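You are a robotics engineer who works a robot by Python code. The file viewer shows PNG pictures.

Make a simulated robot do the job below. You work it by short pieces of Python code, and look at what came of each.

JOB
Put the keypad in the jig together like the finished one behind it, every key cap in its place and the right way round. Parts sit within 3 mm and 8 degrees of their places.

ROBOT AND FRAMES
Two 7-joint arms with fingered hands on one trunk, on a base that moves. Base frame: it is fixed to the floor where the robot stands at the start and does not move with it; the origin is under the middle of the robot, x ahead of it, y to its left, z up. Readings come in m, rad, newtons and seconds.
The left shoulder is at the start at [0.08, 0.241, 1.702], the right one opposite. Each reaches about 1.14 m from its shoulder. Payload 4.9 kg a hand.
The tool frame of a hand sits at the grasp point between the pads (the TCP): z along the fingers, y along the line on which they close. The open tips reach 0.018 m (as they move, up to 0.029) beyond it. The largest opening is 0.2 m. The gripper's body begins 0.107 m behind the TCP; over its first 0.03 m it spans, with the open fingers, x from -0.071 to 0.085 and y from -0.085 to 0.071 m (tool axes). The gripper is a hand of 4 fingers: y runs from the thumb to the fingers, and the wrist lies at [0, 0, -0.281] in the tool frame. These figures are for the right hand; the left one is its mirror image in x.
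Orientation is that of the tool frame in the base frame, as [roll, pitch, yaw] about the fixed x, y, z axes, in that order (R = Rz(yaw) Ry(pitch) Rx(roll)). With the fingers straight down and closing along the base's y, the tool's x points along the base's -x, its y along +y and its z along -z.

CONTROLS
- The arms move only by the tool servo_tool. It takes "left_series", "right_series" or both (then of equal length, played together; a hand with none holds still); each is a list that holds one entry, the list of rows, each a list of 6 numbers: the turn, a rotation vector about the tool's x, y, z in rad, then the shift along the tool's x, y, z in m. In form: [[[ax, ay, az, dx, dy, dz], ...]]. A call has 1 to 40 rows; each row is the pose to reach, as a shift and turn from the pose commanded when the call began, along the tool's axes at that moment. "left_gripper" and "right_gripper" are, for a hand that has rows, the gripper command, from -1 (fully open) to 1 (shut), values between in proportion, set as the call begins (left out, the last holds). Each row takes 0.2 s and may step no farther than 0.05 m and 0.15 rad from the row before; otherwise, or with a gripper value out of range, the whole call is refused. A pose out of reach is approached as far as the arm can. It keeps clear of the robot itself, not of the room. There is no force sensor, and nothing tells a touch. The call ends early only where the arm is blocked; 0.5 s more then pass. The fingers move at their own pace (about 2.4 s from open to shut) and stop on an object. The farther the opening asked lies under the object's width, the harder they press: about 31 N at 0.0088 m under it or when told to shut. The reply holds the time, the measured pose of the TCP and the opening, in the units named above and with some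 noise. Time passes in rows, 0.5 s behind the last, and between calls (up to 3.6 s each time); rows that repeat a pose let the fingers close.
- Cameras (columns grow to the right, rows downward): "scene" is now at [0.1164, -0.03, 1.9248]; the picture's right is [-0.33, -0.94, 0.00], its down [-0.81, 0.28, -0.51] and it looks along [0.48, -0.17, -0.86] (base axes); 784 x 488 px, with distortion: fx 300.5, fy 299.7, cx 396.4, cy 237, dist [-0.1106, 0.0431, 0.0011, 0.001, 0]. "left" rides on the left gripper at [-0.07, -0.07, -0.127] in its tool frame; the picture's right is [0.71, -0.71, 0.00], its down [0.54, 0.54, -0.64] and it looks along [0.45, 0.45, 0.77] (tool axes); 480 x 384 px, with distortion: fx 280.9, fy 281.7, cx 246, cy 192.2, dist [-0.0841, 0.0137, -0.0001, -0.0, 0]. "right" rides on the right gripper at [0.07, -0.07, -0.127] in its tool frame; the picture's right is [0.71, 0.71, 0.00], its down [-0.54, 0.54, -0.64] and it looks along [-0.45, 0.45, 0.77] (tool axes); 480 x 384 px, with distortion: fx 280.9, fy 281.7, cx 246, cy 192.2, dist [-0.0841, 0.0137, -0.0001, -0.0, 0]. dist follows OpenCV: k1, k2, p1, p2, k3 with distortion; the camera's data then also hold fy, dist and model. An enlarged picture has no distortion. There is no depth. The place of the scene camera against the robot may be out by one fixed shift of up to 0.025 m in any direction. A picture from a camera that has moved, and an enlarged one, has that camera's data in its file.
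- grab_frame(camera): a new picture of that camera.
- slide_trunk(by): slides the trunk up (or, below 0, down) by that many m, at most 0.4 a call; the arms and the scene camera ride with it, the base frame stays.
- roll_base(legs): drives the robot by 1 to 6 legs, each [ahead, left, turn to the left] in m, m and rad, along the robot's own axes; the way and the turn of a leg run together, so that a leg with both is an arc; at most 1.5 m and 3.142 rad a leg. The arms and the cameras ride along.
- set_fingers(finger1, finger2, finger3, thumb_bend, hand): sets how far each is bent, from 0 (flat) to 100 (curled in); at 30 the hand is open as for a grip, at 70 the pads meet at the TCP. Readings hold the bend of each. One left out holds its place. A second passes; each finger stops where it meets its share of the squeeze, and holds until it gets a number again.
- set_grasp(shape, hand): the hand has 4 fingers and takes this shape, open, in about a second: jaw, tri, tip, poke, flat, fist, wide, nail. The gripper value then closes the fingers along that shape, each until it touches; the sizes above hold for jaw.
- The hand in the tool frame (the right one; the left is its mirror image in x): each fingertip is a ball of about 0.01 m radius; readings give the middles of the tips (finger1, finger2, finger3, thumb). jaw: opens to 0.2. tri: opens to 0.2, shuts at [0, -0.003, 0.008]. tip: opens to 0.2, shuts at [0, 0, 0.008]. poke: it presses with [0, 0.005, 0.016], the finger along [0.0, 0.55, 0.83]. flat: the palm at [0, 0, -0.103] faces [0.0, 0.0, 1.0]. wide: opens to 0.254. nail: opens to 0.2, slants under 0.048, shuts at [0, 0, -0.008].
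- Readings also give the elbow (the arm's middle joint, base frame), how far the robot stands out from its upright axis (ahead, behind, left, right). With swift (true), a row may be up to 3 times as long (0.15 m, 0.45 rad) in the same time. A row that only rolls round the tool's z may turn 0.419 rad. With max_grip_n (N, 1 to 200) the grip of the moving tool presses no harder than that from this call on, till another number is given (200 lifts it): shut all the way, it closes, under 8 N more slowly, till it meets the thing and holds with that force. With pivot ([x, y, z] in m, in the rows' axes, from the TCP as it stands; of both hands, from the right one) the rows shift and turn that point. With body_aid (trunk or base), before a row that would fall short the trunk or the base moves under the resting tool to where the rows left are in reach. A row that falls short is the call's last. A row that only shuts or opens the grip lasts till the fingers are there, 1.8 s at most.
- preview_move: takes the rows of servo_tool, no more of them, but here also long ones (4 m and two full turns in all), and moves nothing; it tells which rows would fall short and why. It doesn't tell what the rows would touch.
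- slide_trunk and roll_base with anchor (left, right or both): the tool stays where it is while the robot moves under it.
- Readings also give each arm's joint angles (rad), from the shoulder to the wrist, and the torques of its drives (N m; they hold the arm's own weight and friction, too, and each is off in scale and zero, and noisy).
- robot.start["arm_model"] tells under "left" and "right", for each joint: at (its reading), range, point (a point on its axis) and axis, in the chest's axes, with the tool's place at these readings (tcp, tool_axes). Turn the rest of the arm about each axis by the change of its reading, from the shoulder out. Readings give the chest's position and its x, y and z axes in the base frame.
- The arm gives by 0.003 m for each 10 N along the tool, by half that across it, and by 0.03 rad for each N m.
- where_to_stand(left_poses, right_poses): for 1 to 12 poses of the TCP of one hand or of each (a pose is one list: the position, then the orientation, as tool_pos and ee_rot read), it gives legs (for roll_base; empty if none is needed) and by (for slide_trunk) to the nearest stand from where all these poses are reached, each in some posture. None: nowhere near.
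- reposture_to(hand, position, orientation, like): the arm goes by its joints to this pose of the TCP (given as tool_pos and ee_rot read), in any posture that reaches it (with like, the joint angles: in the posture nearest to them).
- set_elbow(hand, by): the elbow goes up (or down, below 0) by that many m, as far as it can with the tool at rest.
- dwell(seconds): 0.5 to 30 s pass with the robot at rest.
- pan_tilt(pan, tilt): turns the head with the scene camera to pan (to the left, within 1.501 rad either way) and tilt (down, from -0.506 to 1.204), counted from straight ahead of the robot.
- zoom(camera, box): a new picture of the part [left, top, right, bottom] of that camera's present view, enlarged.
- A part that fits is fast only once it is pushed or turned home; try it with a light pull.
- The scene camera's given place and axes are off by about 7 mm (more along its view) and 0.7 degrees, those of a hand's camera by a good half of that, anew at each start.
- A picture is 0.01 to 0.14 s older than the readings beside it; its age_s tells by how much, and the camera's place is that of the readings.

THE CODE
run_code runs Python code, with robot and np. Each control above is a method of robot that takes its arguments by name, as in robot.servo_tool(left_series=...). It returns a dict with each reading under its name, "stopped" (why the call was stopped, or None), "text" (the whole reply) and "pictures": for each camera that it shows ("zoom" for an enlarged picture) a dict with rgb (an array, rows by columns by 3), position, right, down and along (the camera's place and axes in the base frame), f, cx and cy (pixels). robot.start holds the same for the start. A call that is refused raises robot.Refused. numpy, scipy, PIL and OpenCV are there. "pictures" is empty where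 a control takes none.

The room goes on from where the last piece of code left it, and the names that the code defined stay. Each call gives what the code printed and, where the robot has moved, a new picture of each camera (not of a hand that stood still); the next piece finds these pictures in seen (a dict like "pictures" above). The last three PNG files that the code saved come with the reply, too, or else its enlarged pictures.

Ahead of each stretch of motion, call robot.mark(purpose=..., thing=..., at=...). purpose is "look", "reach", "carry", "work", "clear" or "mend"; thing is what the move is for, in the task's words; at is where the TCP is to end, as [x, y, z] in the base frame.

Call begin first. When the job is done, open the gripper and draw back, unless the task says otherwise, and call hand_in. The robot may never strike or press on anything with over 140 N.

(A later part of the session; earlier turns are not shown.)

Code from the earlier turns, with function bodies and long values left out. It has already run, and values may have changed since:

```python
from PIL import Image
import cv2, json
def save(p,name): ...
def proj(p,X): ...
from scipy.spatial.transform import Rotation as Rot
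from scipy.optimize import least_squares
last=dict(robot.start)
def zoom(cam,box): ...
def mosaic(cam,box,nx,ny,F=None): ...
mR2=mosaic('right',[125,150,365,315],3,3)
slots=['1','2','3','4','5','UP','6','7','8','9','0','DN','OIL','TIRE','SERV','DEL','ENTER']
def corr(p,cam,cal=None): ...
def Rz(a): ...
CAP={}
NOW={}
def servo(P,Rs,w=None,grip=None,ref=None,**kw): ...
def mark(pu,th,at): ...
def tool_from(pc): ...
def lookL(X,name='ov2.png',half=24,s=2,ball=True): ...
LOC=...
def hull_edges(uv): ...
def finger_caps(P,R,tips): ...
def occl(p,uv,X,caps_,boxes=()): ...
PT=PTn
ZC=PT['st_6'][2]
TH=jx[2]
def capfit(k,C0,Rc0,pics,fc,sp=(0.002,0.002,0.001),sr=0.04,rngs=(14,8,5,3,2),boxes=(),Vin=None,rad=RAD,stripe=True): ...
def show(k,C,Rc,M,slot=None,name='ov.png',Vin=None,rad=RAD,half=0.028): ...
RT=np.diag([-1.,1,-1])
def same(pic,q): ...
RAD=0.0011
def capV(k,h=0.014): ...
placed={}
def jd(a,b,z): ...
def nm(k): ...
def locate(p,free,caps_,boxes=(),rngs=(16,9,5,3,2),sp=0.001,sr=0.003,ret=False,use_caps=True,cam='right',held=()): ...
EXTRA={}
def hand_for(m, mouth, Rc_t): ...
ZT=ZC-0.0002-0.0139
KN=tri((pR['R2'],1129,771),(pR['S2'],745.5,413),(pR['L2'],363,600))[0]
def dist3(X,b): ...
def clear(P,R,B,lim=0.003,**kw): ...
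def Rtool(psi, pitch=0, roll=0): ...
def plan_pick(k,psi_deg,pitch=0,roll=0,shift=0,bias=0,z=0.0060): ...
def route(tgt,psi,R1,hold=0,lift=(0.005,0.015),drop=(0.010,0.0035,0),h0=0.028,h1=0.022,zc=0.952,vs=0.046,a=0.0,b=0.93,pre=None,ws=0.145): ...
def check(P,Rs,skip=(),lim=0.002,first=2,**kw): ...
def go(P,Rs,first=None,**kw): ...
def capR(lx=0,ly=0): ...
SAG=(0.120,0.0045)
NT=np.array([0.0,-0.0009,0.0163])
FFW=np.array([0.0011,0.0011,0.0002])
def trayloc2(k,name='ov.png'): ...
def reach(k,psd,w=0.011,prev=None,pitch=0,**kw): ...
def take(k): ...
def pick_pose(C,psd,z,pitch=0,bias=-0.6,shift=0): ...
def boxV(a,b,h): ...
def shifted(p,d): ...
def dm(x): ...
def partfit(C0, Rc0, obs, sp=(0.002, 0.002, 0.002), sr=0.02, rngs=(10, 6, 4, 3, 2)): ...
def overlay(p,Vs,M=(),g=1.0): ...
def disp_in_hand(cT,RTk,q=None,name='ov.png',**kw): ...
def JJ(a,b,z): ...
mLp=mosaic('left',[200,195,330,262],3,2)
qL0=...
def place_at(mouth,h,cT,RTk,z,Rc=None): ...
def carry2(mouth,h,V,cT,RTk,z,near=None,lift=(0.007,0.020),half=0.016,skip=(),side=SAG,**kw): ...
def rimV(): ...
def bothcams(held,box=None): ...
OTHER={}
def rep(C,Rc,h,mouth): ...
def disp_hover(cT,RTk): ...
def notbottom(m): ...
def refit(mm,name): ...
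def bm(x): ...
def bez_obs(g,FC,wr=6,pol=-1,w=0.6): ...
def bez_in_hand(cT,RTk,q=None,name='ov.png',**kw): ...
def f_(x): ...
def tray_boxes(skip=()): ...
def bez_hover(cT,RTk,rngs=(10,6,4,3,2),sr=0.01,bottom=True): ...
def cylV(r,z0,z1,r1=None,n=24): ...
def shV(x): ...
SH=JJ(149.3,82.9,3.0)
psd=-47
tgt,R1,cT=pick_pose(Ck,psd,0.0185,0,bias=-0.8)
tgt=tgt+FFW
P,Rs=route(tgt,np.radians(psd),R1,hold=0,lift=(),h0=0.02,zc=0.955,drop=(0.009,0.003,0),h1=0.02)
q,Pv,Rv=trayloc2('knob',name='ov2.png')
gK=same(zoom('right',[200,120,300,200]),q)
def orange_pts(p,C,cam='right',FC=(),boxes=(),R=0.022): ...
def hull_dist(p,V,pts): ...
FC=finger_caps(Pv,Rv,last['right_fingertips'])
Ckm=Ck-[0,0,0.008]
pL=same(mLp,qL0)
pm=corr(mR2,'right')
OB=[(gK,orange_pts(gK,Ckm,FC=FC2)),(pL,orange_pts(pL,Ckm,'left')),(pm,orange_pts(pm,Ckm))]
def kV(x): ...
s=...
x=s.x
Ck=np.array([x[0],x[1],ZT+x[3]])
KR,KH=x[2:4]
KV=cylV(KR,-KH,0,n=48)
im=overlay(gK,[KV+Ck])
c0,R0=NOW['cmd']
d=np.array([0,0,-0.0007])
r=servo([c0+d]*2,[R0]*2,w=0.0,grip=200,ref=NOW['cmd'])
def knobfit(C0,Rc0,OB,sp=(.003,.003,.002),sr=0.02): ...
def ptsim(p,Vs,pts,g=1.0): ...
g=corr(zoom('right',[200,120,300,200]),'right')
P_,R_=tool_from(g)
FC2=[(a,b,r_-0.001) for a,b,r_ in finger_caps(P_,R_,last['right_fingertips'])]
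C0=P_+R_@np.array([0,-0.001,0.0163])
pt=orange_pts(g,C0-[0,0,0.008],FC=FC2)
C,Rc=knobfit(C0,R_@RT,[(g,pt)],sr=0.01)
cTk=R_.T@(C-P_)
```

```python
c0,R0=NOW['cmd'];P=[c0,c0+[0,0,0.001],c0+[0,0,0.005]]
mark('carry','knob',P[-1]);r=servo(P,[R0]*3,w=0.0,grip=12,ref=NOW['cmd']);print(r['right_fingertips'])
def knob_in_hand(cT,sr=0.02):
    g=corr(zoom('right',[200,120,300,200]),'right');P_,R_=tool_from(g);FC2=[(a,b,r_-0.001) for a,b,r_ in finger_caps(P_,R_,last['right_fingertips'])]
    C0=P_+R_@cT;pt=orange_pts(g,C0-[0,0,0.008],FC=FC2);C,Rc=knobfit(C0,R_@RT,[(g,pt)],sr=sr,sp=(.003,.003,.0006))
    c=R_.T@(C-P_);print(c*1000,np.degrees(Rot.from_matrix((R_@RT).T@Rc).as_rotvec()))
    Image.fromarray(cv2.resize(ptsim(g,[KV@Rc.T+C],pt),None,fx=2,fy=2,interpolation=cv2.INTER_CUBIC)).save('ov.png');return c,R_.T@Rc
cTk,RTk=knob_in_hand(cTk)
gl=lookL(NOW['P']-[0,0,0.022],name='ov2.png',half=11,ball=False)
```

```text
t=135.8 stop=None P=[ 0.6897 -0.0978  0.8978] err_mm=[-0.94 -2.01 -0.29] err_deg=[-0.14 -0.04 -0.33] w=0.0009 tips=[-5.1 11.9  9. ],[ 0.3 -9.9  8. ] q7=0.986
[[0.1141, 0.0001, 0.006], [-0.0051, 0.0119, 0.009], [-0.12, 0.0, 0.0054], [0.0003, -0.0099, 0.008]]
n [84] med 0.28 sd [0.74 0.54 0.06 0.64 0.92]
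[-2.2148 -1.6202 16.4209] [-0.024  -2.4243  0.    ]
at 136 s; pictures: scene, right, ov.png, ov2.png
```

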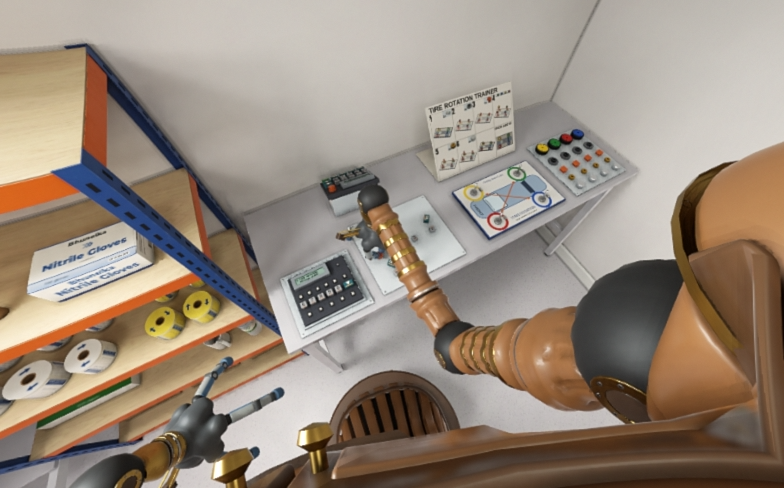

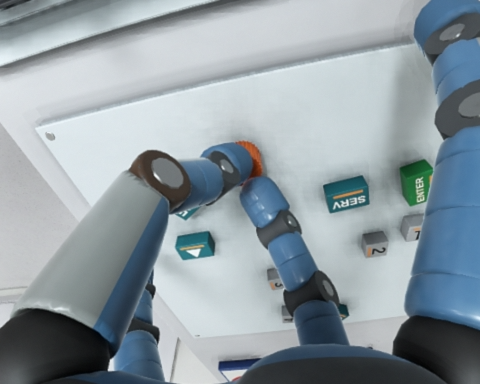

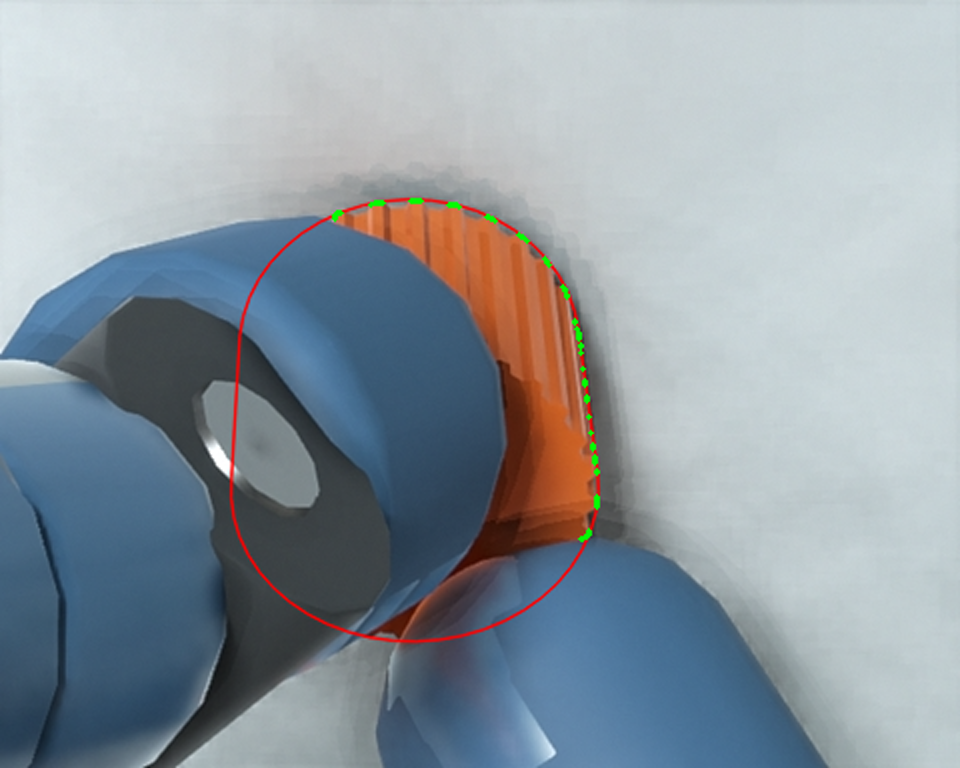

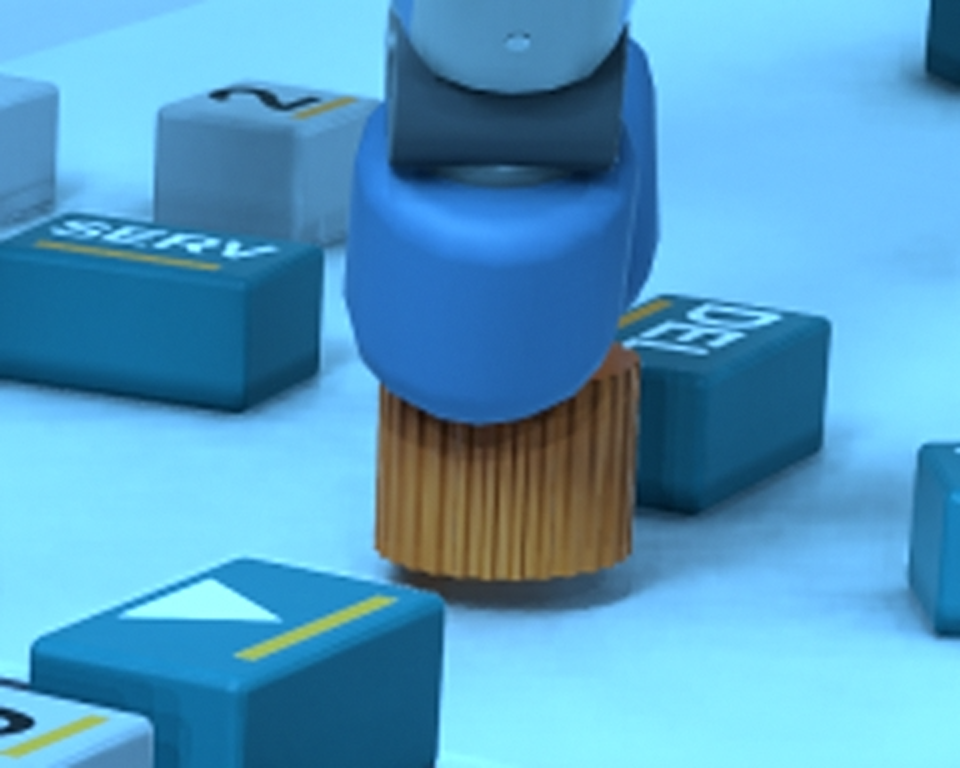

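```python
cTk=np.array([-0.0026,-0.001,0.0169]);psk=np.radians(-44)
R1=Rtool(psk);tgt=SH+[0,0,0.005+KH]-R1@cTk+[0,0.001,0]
P,Rs=route(tgt,psk,R1,lift=(0.012,),drop=(0.007,0.002,0),h1=0.014,zc=0.962,h0=0.025)
check(P,Rs,skip=['knob'],lim=0.002,first=1,half=0.011,side=SAG)
B=tray_boxes(['knob']);print(min((dist3(P_+(cTk+KV[:48:4]@RT.T)@R_.T,b),n) for P_,R_ in zip(P[1:-3],Rs[1:-3]) for n,b in B.items()))
mark('carry','knob',P[-1]);r=go(P,Rs);print(r['right_fingertips'])
EXTRA['right']={'bezel':OTHER['bezel']}
def knob_hover(cT,RTk,sr=0.015):
    P_,R_=tool_from(corr(NOW['pic'],'right'));held=[KV@(R_@RTk).T+P_+R_@cT];qR,qL,Pv,Rv,FC,pb=bothcams(held);FC2=[(a,b,r_-0.001) for a,b,r_ in FC]
    g=same(zoom('right',[200,120,300,200]),qR);C0=Pv+Rv@cT;gl=same(lookL(C0-[0,0,0.014],name=None,half=13),qL)
    ob=[(g,orange_pts(g,C0-[0,0,0.008],FC=FC2)),(gl,orange_pts(gl,C0-[0,0,0.008],'left',FC2,pb))]
    C,Rc=knobfit(C0,Rv@RTk,ob,sr=sr,sp=(.003,.003,.002));Rc=Rot.align_vectors([Rc[:,2]],[[0,0,1]])[0].as_matrix()@Rz(TH);e,rv=rep(C,Rc,KH,SH)
    Vs=[KV@Rc.T+C,shV([149.3,82.9,3.0,1.5,1.5,3.0])]
    Image.fromarray(cv2.resize(np.hstack([ptsim(p_,Vs,pt,0.8)[::-1,::-1] for p_,pt in ob]),None,fx=1.6,fy=1.6,interpolation=cv2.INTER_CUBIC)).save('ov.png')
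    c=Rv.T@(C-Pv);print('in tool',(c*1000).round(2))
    return dict(C=C,Rc=Rc,e=e,rv=rv,capT=c,RT=Rv.T@Rc,Pv=Pv,Rv=Rv,qR=qR,qL=qL,h=KH,g=g,gl=gl,cmd=NOW['cmd'][0].copy())
m=knob_hover(cTk,RT)
```

```text
9 rows; near: {}
every row is in reach
(np.float64(0.020261104070240944), 'shaft')
t=138.1 stop=None P=[0.6918 0.0469 0.9298] err_mm=[ 0.04 -0.86 -1.4 ] err_deg=[ 0.24 -0.03 -0.19] w=0.0009 tips=[-3.6 12.   9.1],[  0.7 -10.7   7.7] q7=1.175
[[0.1141, 0.0001, 0.006], [-0.0036, 0.012, 0.0091], [-0.1156, 0.0004, 0.0073], [0.0007, -0.0107, 0.0077]]
locate right ['3', '4', '5', 'SERV', 'DEL', 'ENTER', 's0', 's8', 's9'] d [ 0.2 -4.1 -0.3  0.5  0.3  1. ] med 0.2
locate left ['1', '2', '3', '4', '5', 'UP', 'OIL', 'TIRE', 'SERV', 'DEL', 'ENTER'] d [-1.7  2.6 -1.  -1.2  0.5  0.2] med 0.19
vision-cmd [-0.09 -1.7  -1.98]
n [97, 73] med 0.42 sd [0.23 0.16 0.04 0.06 0.04]
bottom - seat (right,back,z) mm [ 0.24 -1.11  3.  ] rot deg [-3.58 -0.15  0.  ]
in tool [-2.16 -1.17 16.96]
at 138 s; pictures: scene, right, ov.png
```

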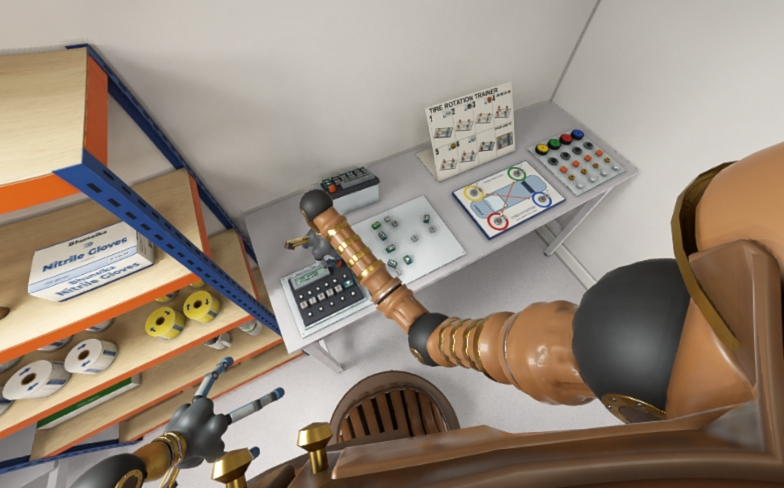

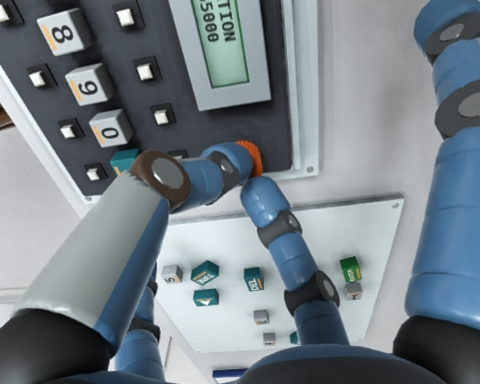

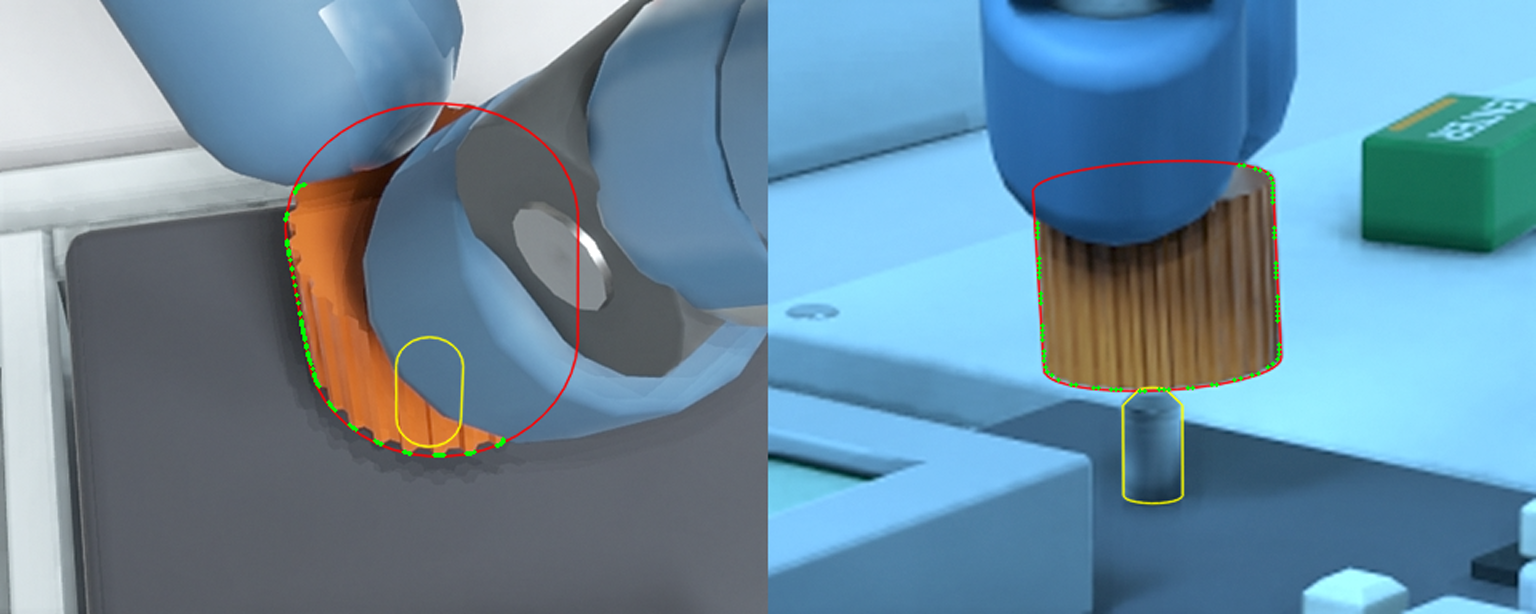

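```python
PR=[hand_for(m,SH+jd(0,0,z),capR()) for z in (2.6,1.4,-1.0,-3.5)]
print(clear(PR[-1][0]-[0,0,0.007],PR[-1][1],tray_boxes(['knob']),lim=0.005,half=0.011,side=(0.114,0.007)))
mark('carry','knob',PR[-1][0]);r=servo([a for a,b in PR],[b for a,b in PR],ref=NOW['cmd']);print(r['right_fingertips'],r['right_joint torques'])
m2=knob_hover(m['capT'],m['RT'])
```

```text
[]
t=139.3 stop=None P=[0.6898 0.0467 0.9237] err_mm=[-0.84 -1.08 -1.15] err_deg=[-0.04  0.1  -0.17] w=0.001 tips=[-3.6 12.   9.1],[  0.7 -10.7   7.7] q7=1.19
[[0.1141, 0.0001, 0.006], [-0.0036, 0.012, 0.0091], [-0.1156, 0.0004, 0.0073], [0.0007, -0.0107, 0.0077]] [0.48, 22.0, 0.15, 13.04, -0.03, 0.17, 0.01]
locate right ['3', '4', '5', 'SERV', 'DEL', 'ENTER', 's0', 's8', 's9'] d [ 0.8 -3.8  0.7  1.6 -0.   0.3] med 0.2
locate left ['1', '2', '3', '4', '5', 'UP', 'OIL', 'TIRE', 'SERV', 'DEL', 'ENTER'] d [-1.4  2.5 -1.3 -1.   0.5  0.3] med 0.18
vision-cmd [ 0.13 -1.15 -1.43]
n [112, 68] med 0.43 sd [0.15 0.33 0.03 0.08 0.05]
bottom - seat (right,back,z) mm [-0.41  0.1  -2.73] rot deg [-0.73 -0.56  0.  ]
in tool [-2.01 -1.25 16.74]
at 139 s; pictures: scene, right, ov.png
```

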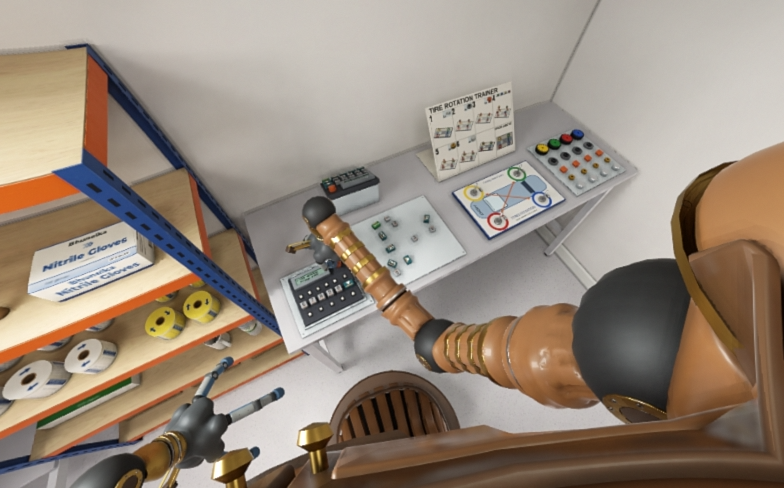

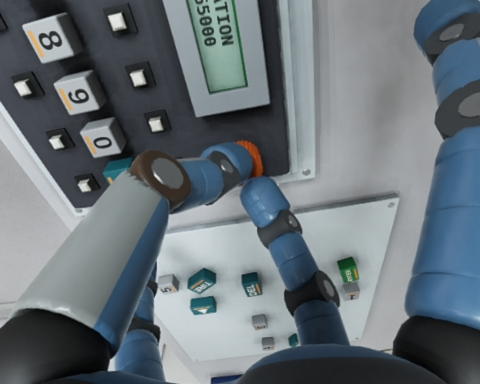

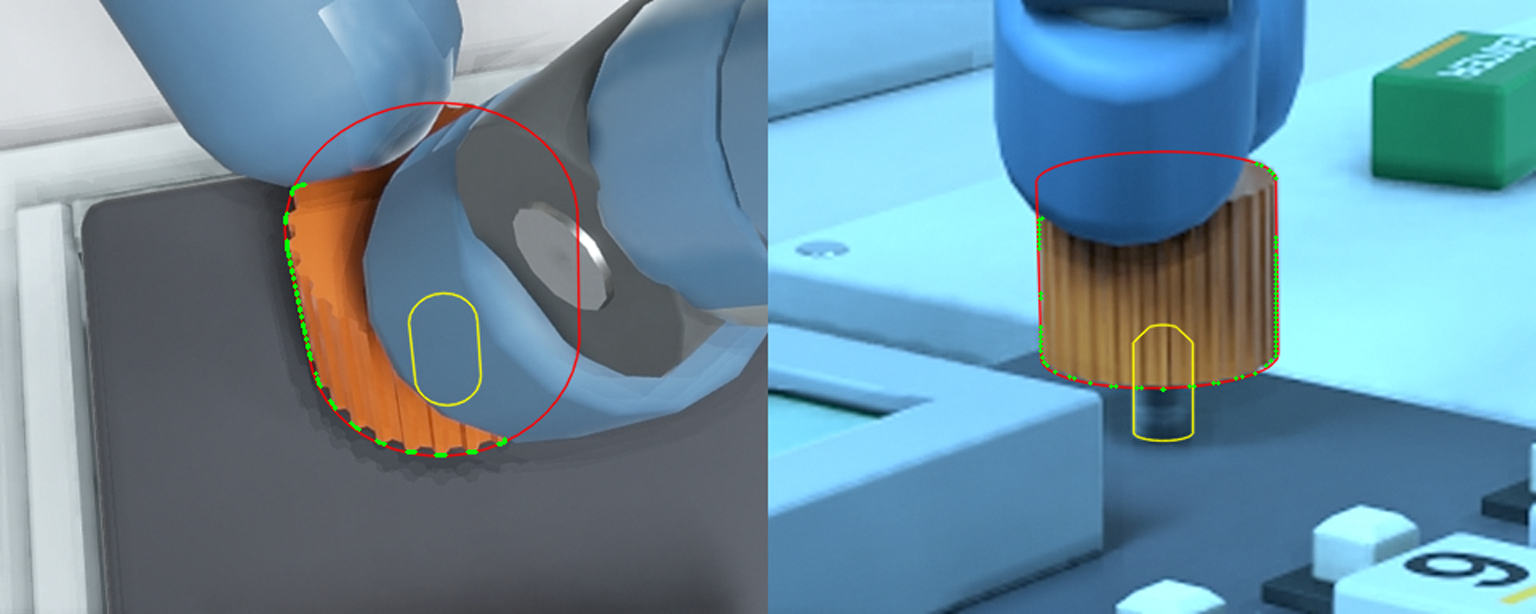

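```python
PR=[hand_for(m2,SH+jd(-0.1,0,z),m2['Rc']) for z in (-5.5,-8.5,-11.0,-12.0)]
mark('work','knob',PR[-1][0]);r=servo([a for a,b in PR],[b for a,b in PR],ref=NOW['cmd']);print(r['right_fingertips'],r['right_joint torques'])
m3=knob_hover(m2['capT'],m2['RT'])
```

```text
t=140.3 stop=None P=[0.69   0.0473 0.9166] err_mm=[-0.61 -0.11  1.04] err_deg=[ 0.08 -0.04 -0.31] w=0.001 tips=[-3.6 12.   9.1],[ -0.2 -10.1   7.5] q7=1.19
[[0.1141, 0.0001, 0.006], [-0.0036, 0.012, 0.0091], [-0.1156, 0.0004, 0.0073], [-0.0002, -0.0101, 0.0075]] [0.08, 21.64, 0.01, 11.99, 0.25, 0.64, 0.06]
locate right ['3', '4', '5', 'SERV', 'DEL', 'ENTER', 's0', 's8', 's9'] d [-0.6 -3.1 -1.3  1.1  0.5  1. ] med 0.22
locate left ['1', '2', '3', '4', '5', 'UP', 'OIL', 'TIRE', 'SERV', 'DEL', 'ENTER'] d [-1.6  2.6 -0.9 -1.2  0.4  0.2] med 0.19
vision-cmd [ 0.05 -1.19  0.73]
n [62, 75] med 0.4 sd [0.2  0.24 0.04 0.05 0.04]
bottom - seat (right,back,z) mm [  0.1    0.16 -10.19] rot deg [-0.44 -0.47  0.  ]
in tool [-2.06 -1.02 17.11]
at 140 s; pictures: scene, right, ov.png
```

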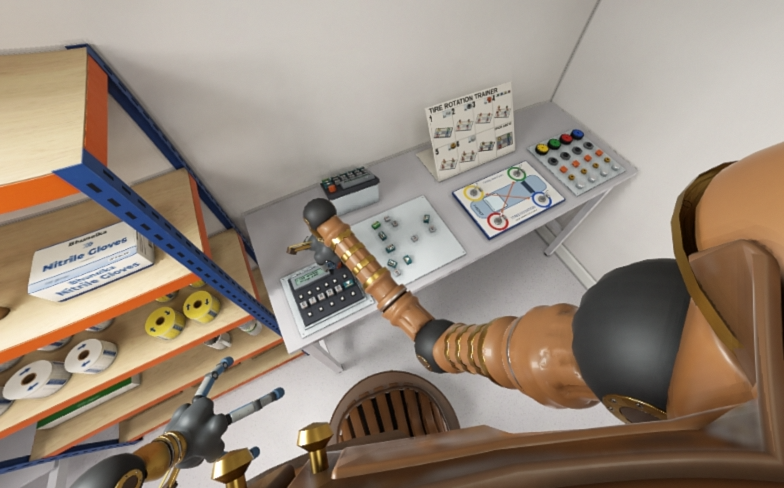

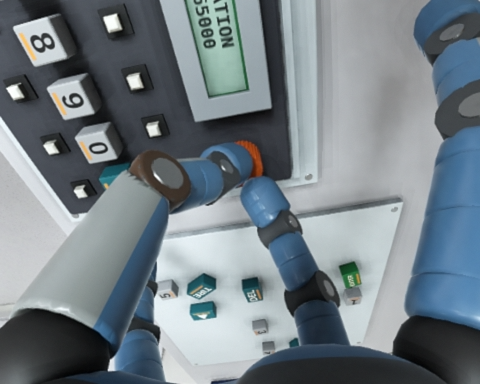

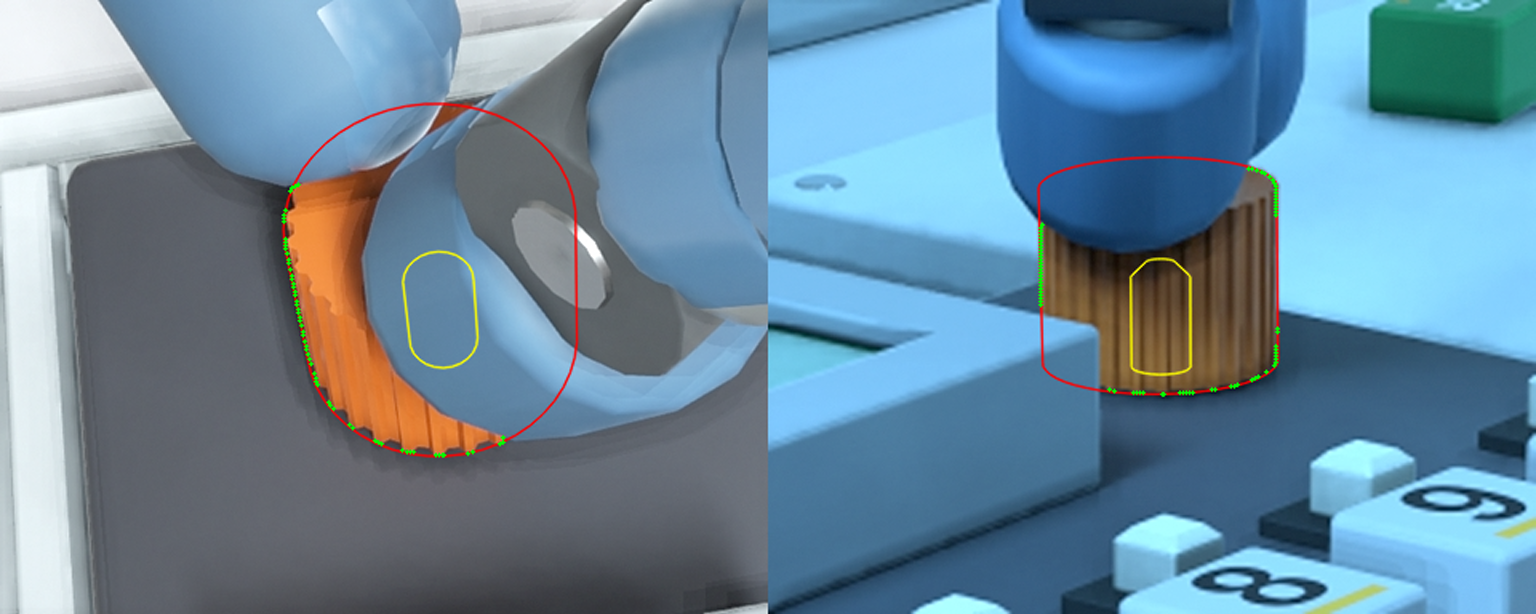

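```python
c0,R0=NOW['cmd'];P=[c0+jd(0,0,z) for z in(-2.0,-4.3,-4.3,-0.3,4.2)]
mark('work','knob',P[-1]);r=servo(P,[R0]*5,ref=NOW['cmd']);print(r['right_fingertips'],r['right_joint torques'])
m4=knob_hover(m3['capT'],m3['RT'])
```

```text
t=141.8 stop=None P=[0.6899 0.0461 0.9185] err_mm=[-0.74 -1.3  -1.27] err_deg=[ 0.07  0.12 -0.12] w=0.0015 tips=[-3.6 12.   9.1],[ -0.2 -11.2   8.3] q7=1.189
[[0.1141, 0.0001, 0.006], [-0.0036, 0.012, 0.0091], [-0.1156, 0.0004, 0.0073], [-0.0002, -0.0112, 0.0083]] [1.25, 23.44, 1.01, 15.12, -0.53, 0.09, 0.15]
locate right ['3', '4', '5', 'SERV', 'DEL', 'ENTER', 's0', 's8', 's9'] d [ 6.8 -5.9 -1.1  1.7 -0.2  1.9] med 0.23
locate left ['1', '2', '3', '4', '5', 'UP', 'OIL', 'TIRE', 'SERV', 'DEL', 'ENTER'] d [ 5.3  5.   0.5 -1.8  3.3 -0. ] med 0.17
vision-cmd [ 0.15 -1.48 -3.49]
n [111, 74] med 0.48 sd [0.15 0.26 0.03 0.07 0.04]
bottom - seat (right,back,z) mm [  0.05   0.13 -10.21] rot deg [-0.49 -0.17  0.  ]
in tool [-1.98 -1.13 17.11]
at 142 s; pictures: scene, ov.png
```

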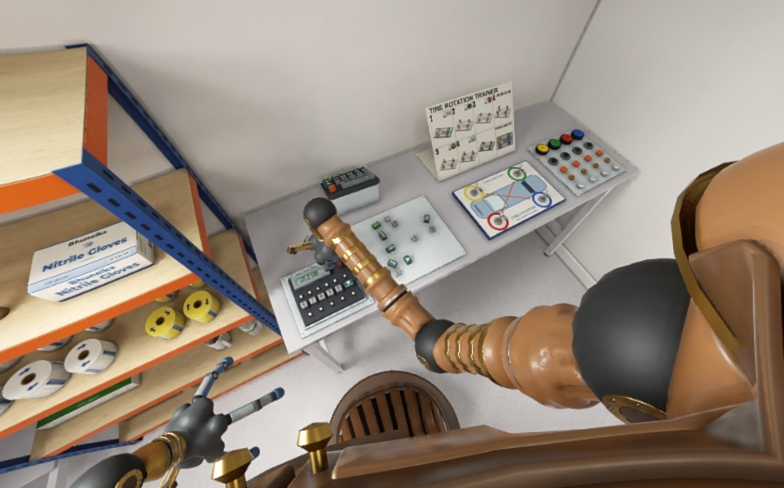

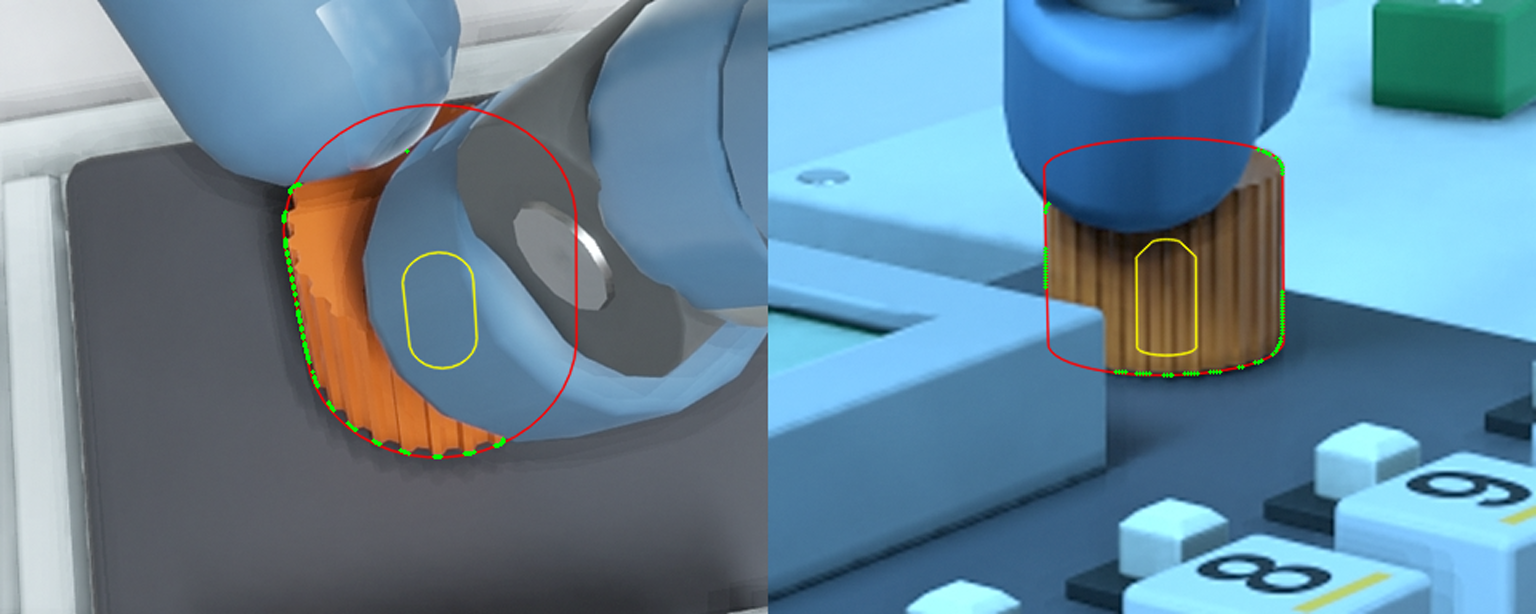

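```python
placed['knob']=SH+[0,0,KH-0.0102];OTHER['knob']=KV[::3]+placed['knob'];EXTRA.pop('right')
def placedV(n): return capV(n)@Rz(TH).T+placed[n] if n in LOC else OTHER.get(n,OTHER['bezel'])
k='UP';psd=np.degrees(CAP[k][2])+90;print(psd)
c0,R0=NOW['cmd'];pre=([c0-[0,0,0.0015]]*2,[R0]*2)
P,Rs,w=reach(k,psd,hold=0,pre=pre); mark('reach',nm(k),P[-1]); r=go(P,Rs,w=w)
LBOX=[185,185,330,275]
mref=mosaic('left',LBOX,3,2);qref=locate(corr(mref,'left'),[n for n in slots if n not in placed],[],[placedV(n) for n in placed],rngs=(8,5,3,2),cam='left')
save(dict(rgb=mref['rgb'][::-1,::-1]),'mref.png')
H=take(k)
```

```text
-78.80200126827211
14 rows; near: {}
every row is in reach
t=144.8 stop=None P=[ 0.6413 -0.1881  0.8896] err_mm=[-2.   -0.65 -0.15] err_deg=[ 0.19 -0.09  0.15] w=0.011 tips=[ 0.  14.4  8. ],[  0.  -14.3   8. ] q7=1.389
locate left ['1', '2', '3', '4', '5', 'UP', 'OIL', 'TIRE', 'SERV', 'DEL', 'ENTER'] d [-1.1  1.3 -0.1 -0.5  0.4 -0.4] med 0.17
seen ['DEL', 'TIRE', '5', '3'] off [] rms 0.14 vision-cmd [-1.5  -1.4   0.86]
[30, 4] 0.36 cap vs map [ 0.04 -0.03 -0.02] in tool [ 0.44 -0.74 18.58]
shift [-0.01  0.04 -2.77]
t=145.7 stop=None P=[ 0.6419 -0.1892  0.8893] err_mm=[-1.47 -1.78  2.26] err_deg=[ 0.04 -0.27  0.09] w=0.0001 tips=[0.3 9.  9.3],[ 0.  -8.2  9.2] q7=1.388
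[[0.1455, 0.0006, -0.0128], [0.0003, 0.009, 0.0093], [-0.1442, -0.0002, -0.0115], [0.0, -0.0082, 0.0092]]
[21, 0] 0.25 held [-0.34 -1.02 19.07] [ 0.4  2.6 -0. ]
at 146 s; pictures: scene, right, ov2.png, ov.png, ov3.png
```

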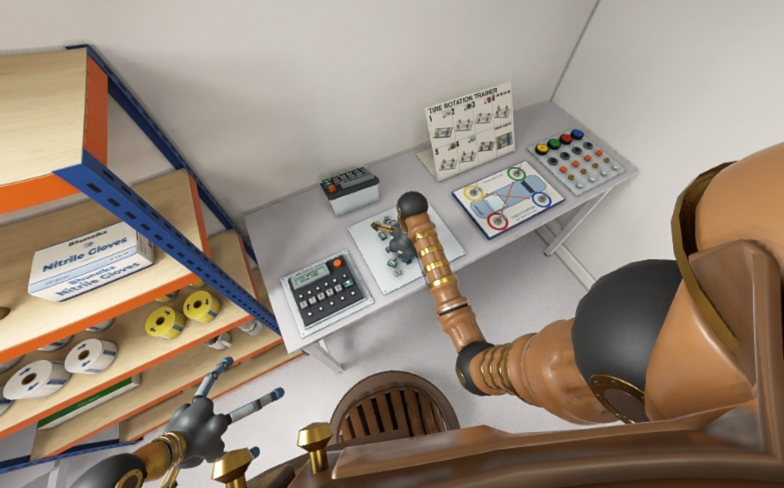

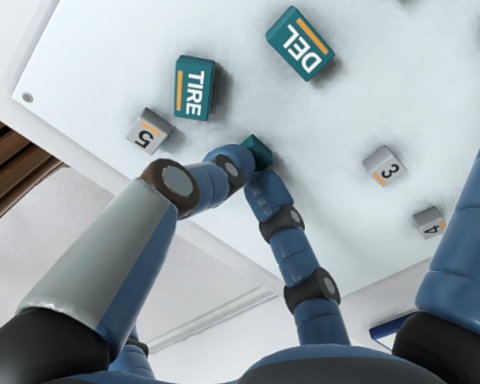

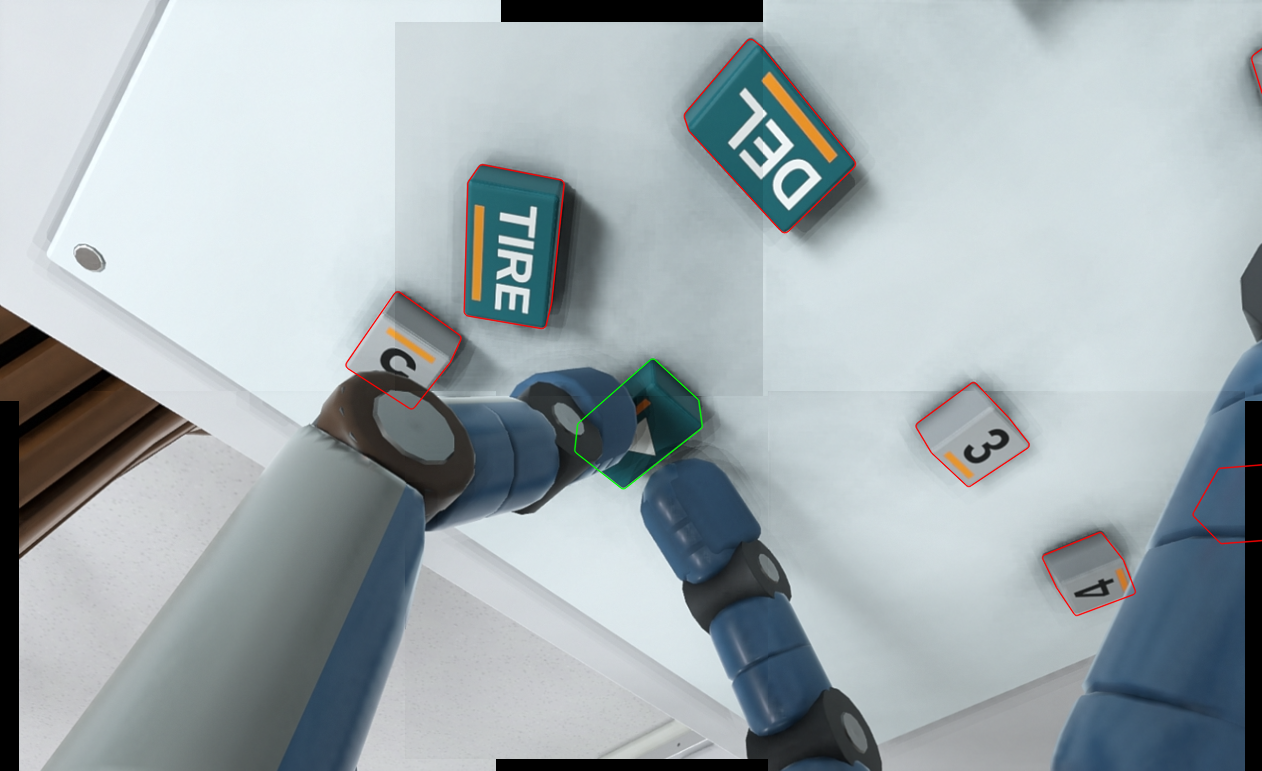

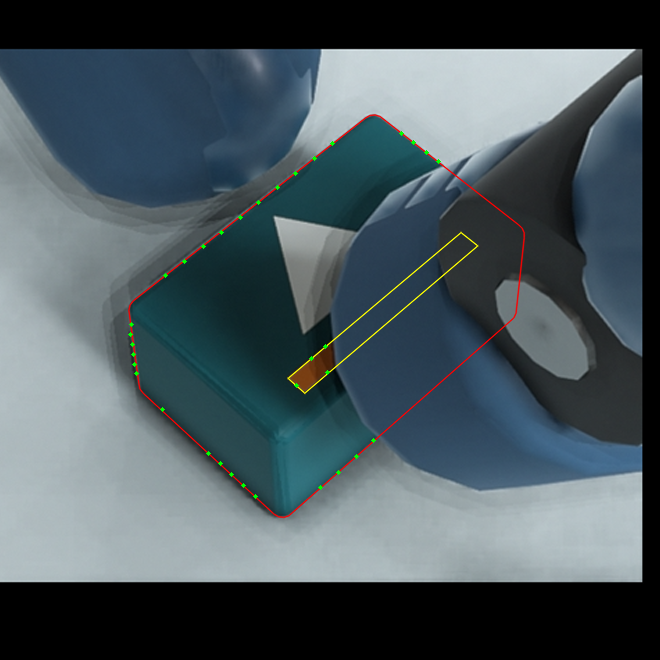

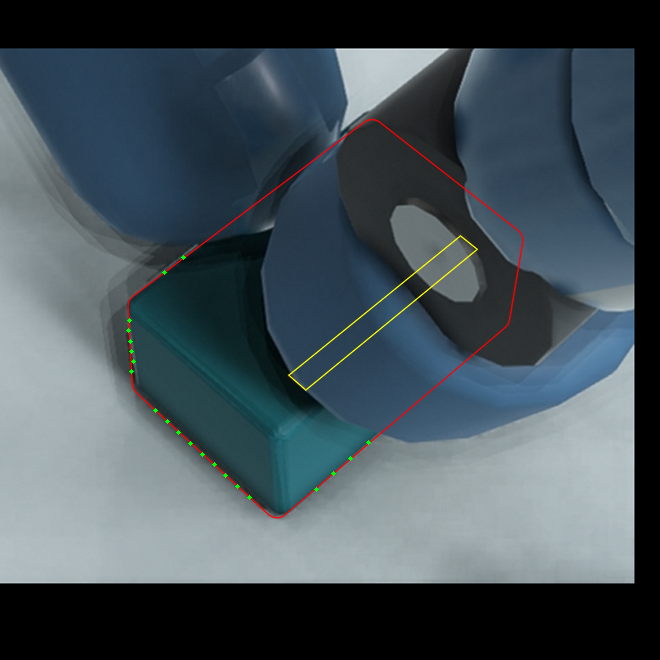

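```python
c0,R0=NOW['cmd'];P=[c0+[0,0,0.0028]]*2+[c0+[0,0,0.0003]]
mark('mend',nm(k),P[-1]);r=servo(P,[R0]*3,w=0.011,ref=NOW['cmd'])
def nailgrasp(k,Pv,Rv,z=0.0158,n=2):
    c0,R0=NOW['cmd'];now=Rv.T@(np.r_[CAP[k][:2],ZC-0.0002]-Pv);want=np.array([np.clip(now[0],-0.0008,0.0008),np.clip(now[1],-0.0014,0.0),z])
    d=R0@(now-want);print('shift',(d*1000).round(2));mark('reach',nm(k),c0+d)
    if now[2]>0.0174 or abs(now[1]-want[1])>0.0012:
        t=c0+d+[0,0,0.0005];servo([t],[R0],ref=NOW['cmd'])
    r=servo([c0+d]*n,[R0]*n,w=0.0,grip=200,ref=NOW['cmd']);print(r['right_fingertips'])
    return np.array([want[0],NT[1],NT[2]]),Rv.T@Rz(CAP[k][2])
def reach(k,psd,w=0.011,prev=None,pitch=0,z=0.0166,relax=0.0015,**kw):
    tgt,R1,cT=plan_pick(k,psd,bias=-0.6,z=z,pitch=pitch);tgt=tgt+FFW
    c0,R0=NOW['cmd'];a=dict(hold=0,pre=([c0-[0,0,relax]]*2,[R0]*2),lift=(0.0045,0.014),h0=0.02,zc=0.958,drop=(0.009,0.003,0),h1=0.02);a.update(kw)
    P,Rs=route(tgt,np.radians(psd),R1,**a)
    check(P,Rs,skip=[k],lim=0.003,first=4,half=w/2+0.0098)
    return P,Rs,w
H=take(k)
```

```text
t=146.8 stop=None P=[ 0.6433 -0.1889  0.887 ] err_mm=[-0.02 -1.52 -0.31] err_deg=[ 0.14 -0.1   0.25] w=0.0125 tips=[ 0.4 16.1  7.5],[ -0.3 -14.9   7.8] q7=1.388
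seen ['DEL', 'TIRE', '5', '3'] off [] rms 0.11 vision-cmd [-0.93 -1.59 -0.34]
[32, 1] 0.35 cap vs map [0.35 3.28 2.45] in tool [ 0.94 -4.16 12.45]
CHECK THE CAP
at 147 s; pictures: scene, right, ov2.png, ov.png
```

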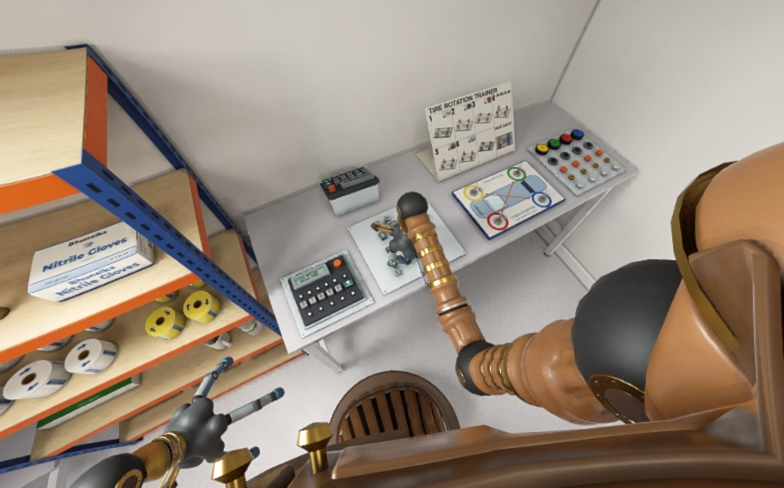

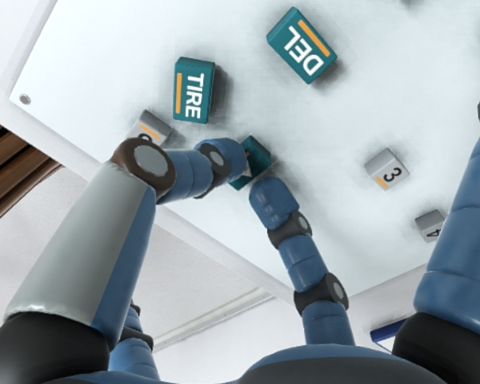

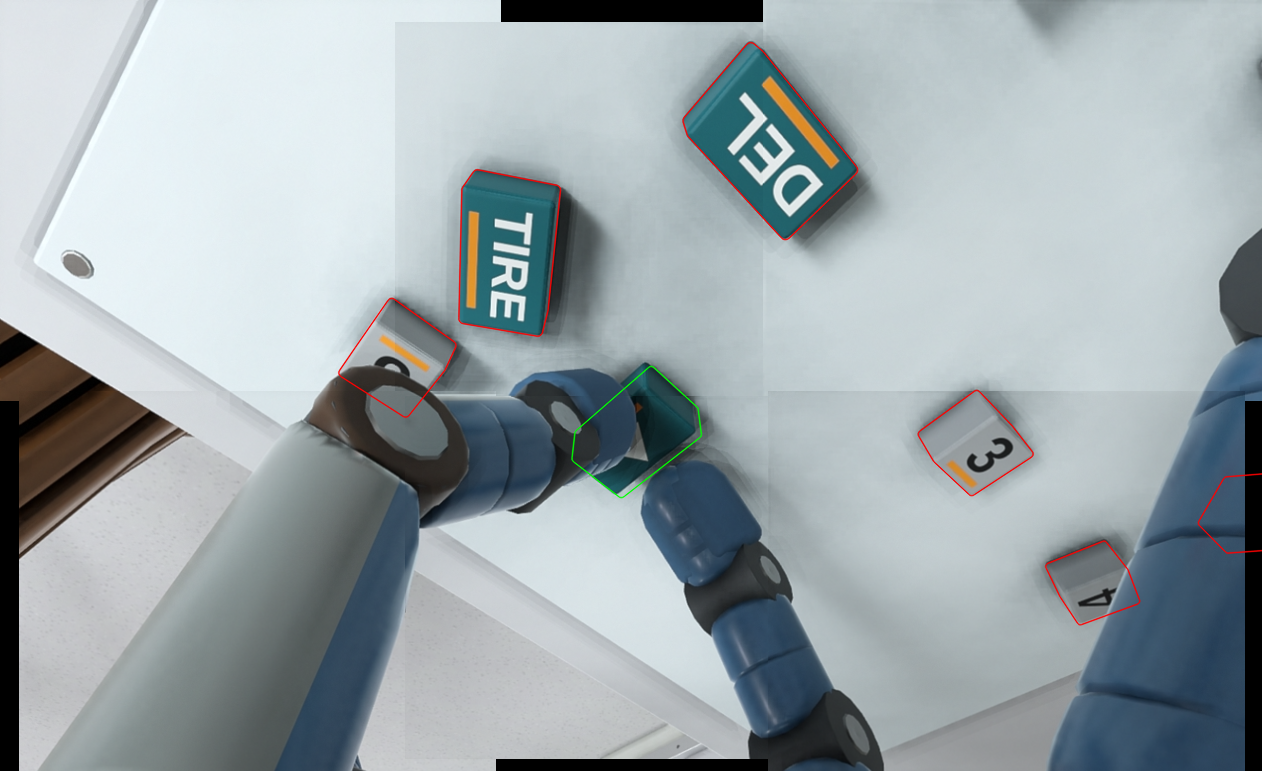

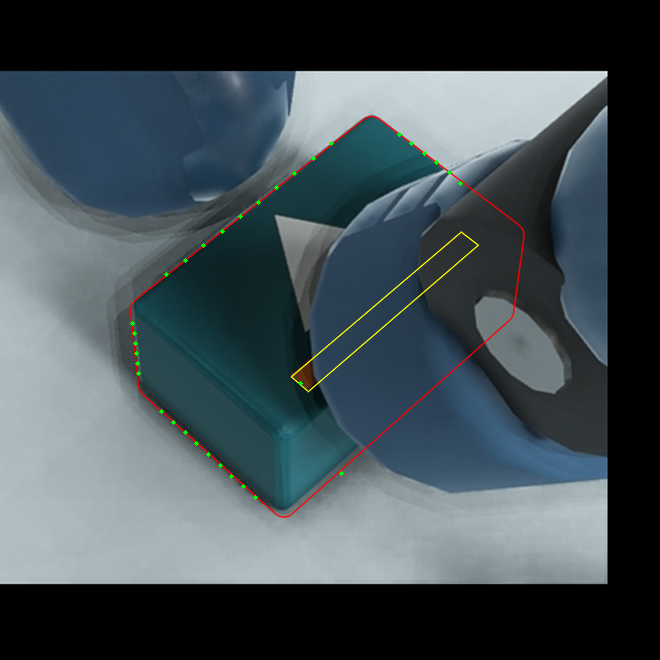

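```python
def atcap(k,lim=2.5):
    q,Pv,Rv=trayloc2(k,name='ov2.png');g=same(zoom('right',[205,125,295,197]),q);FC=finger_caps(Pv,Rv,last['right_fingertips'])
    C0=np.r_[CAP[k][:2],ZC-0.0002]
    C,Rc,M,info=capfit(k,C0,Rz(CAP[k][2]),[('right',g)],FC,rngs=(16,10,7,5,3,2),sp=(.002,.002,.00001),sr=0.01,rad=RAD);show(k,C,Rc,M,rad=RAD,name='ov.png')
    d=(C-C0)*1000;rv=np.degrees(Rot.from_matrix(Rz(CAP[k][2]).T@Rc).as_rotvec());print(info['n'],info['med'],'cap vs map',d.round(2),rv.round(1),'in tool',(Rv.T@(C-Pv)*1000).round(2))
    ok=np.abs(d).max()<lim and info['med']<0.6 and info['n'][0]>=10
    if ok: CAP[k][:2]=C[:2]
    return ok,Pv,Rv
ok,Pv,Rv=atcap(k);print(ok)
```

```text
seen ['DEL', 'TIRE', '5', '3'] off [] rms 0.12 vision-cmd [-0.93 -1.59 -0.34]
[34, 1] 0.24 cap vs map [-0.66  1.86  0.  ] [ 1.9 -0.1  0.3] in tool [-0.34 -2.96 14.9 ]
True
at 147 s; pictures: ov2.png, ov.png
```

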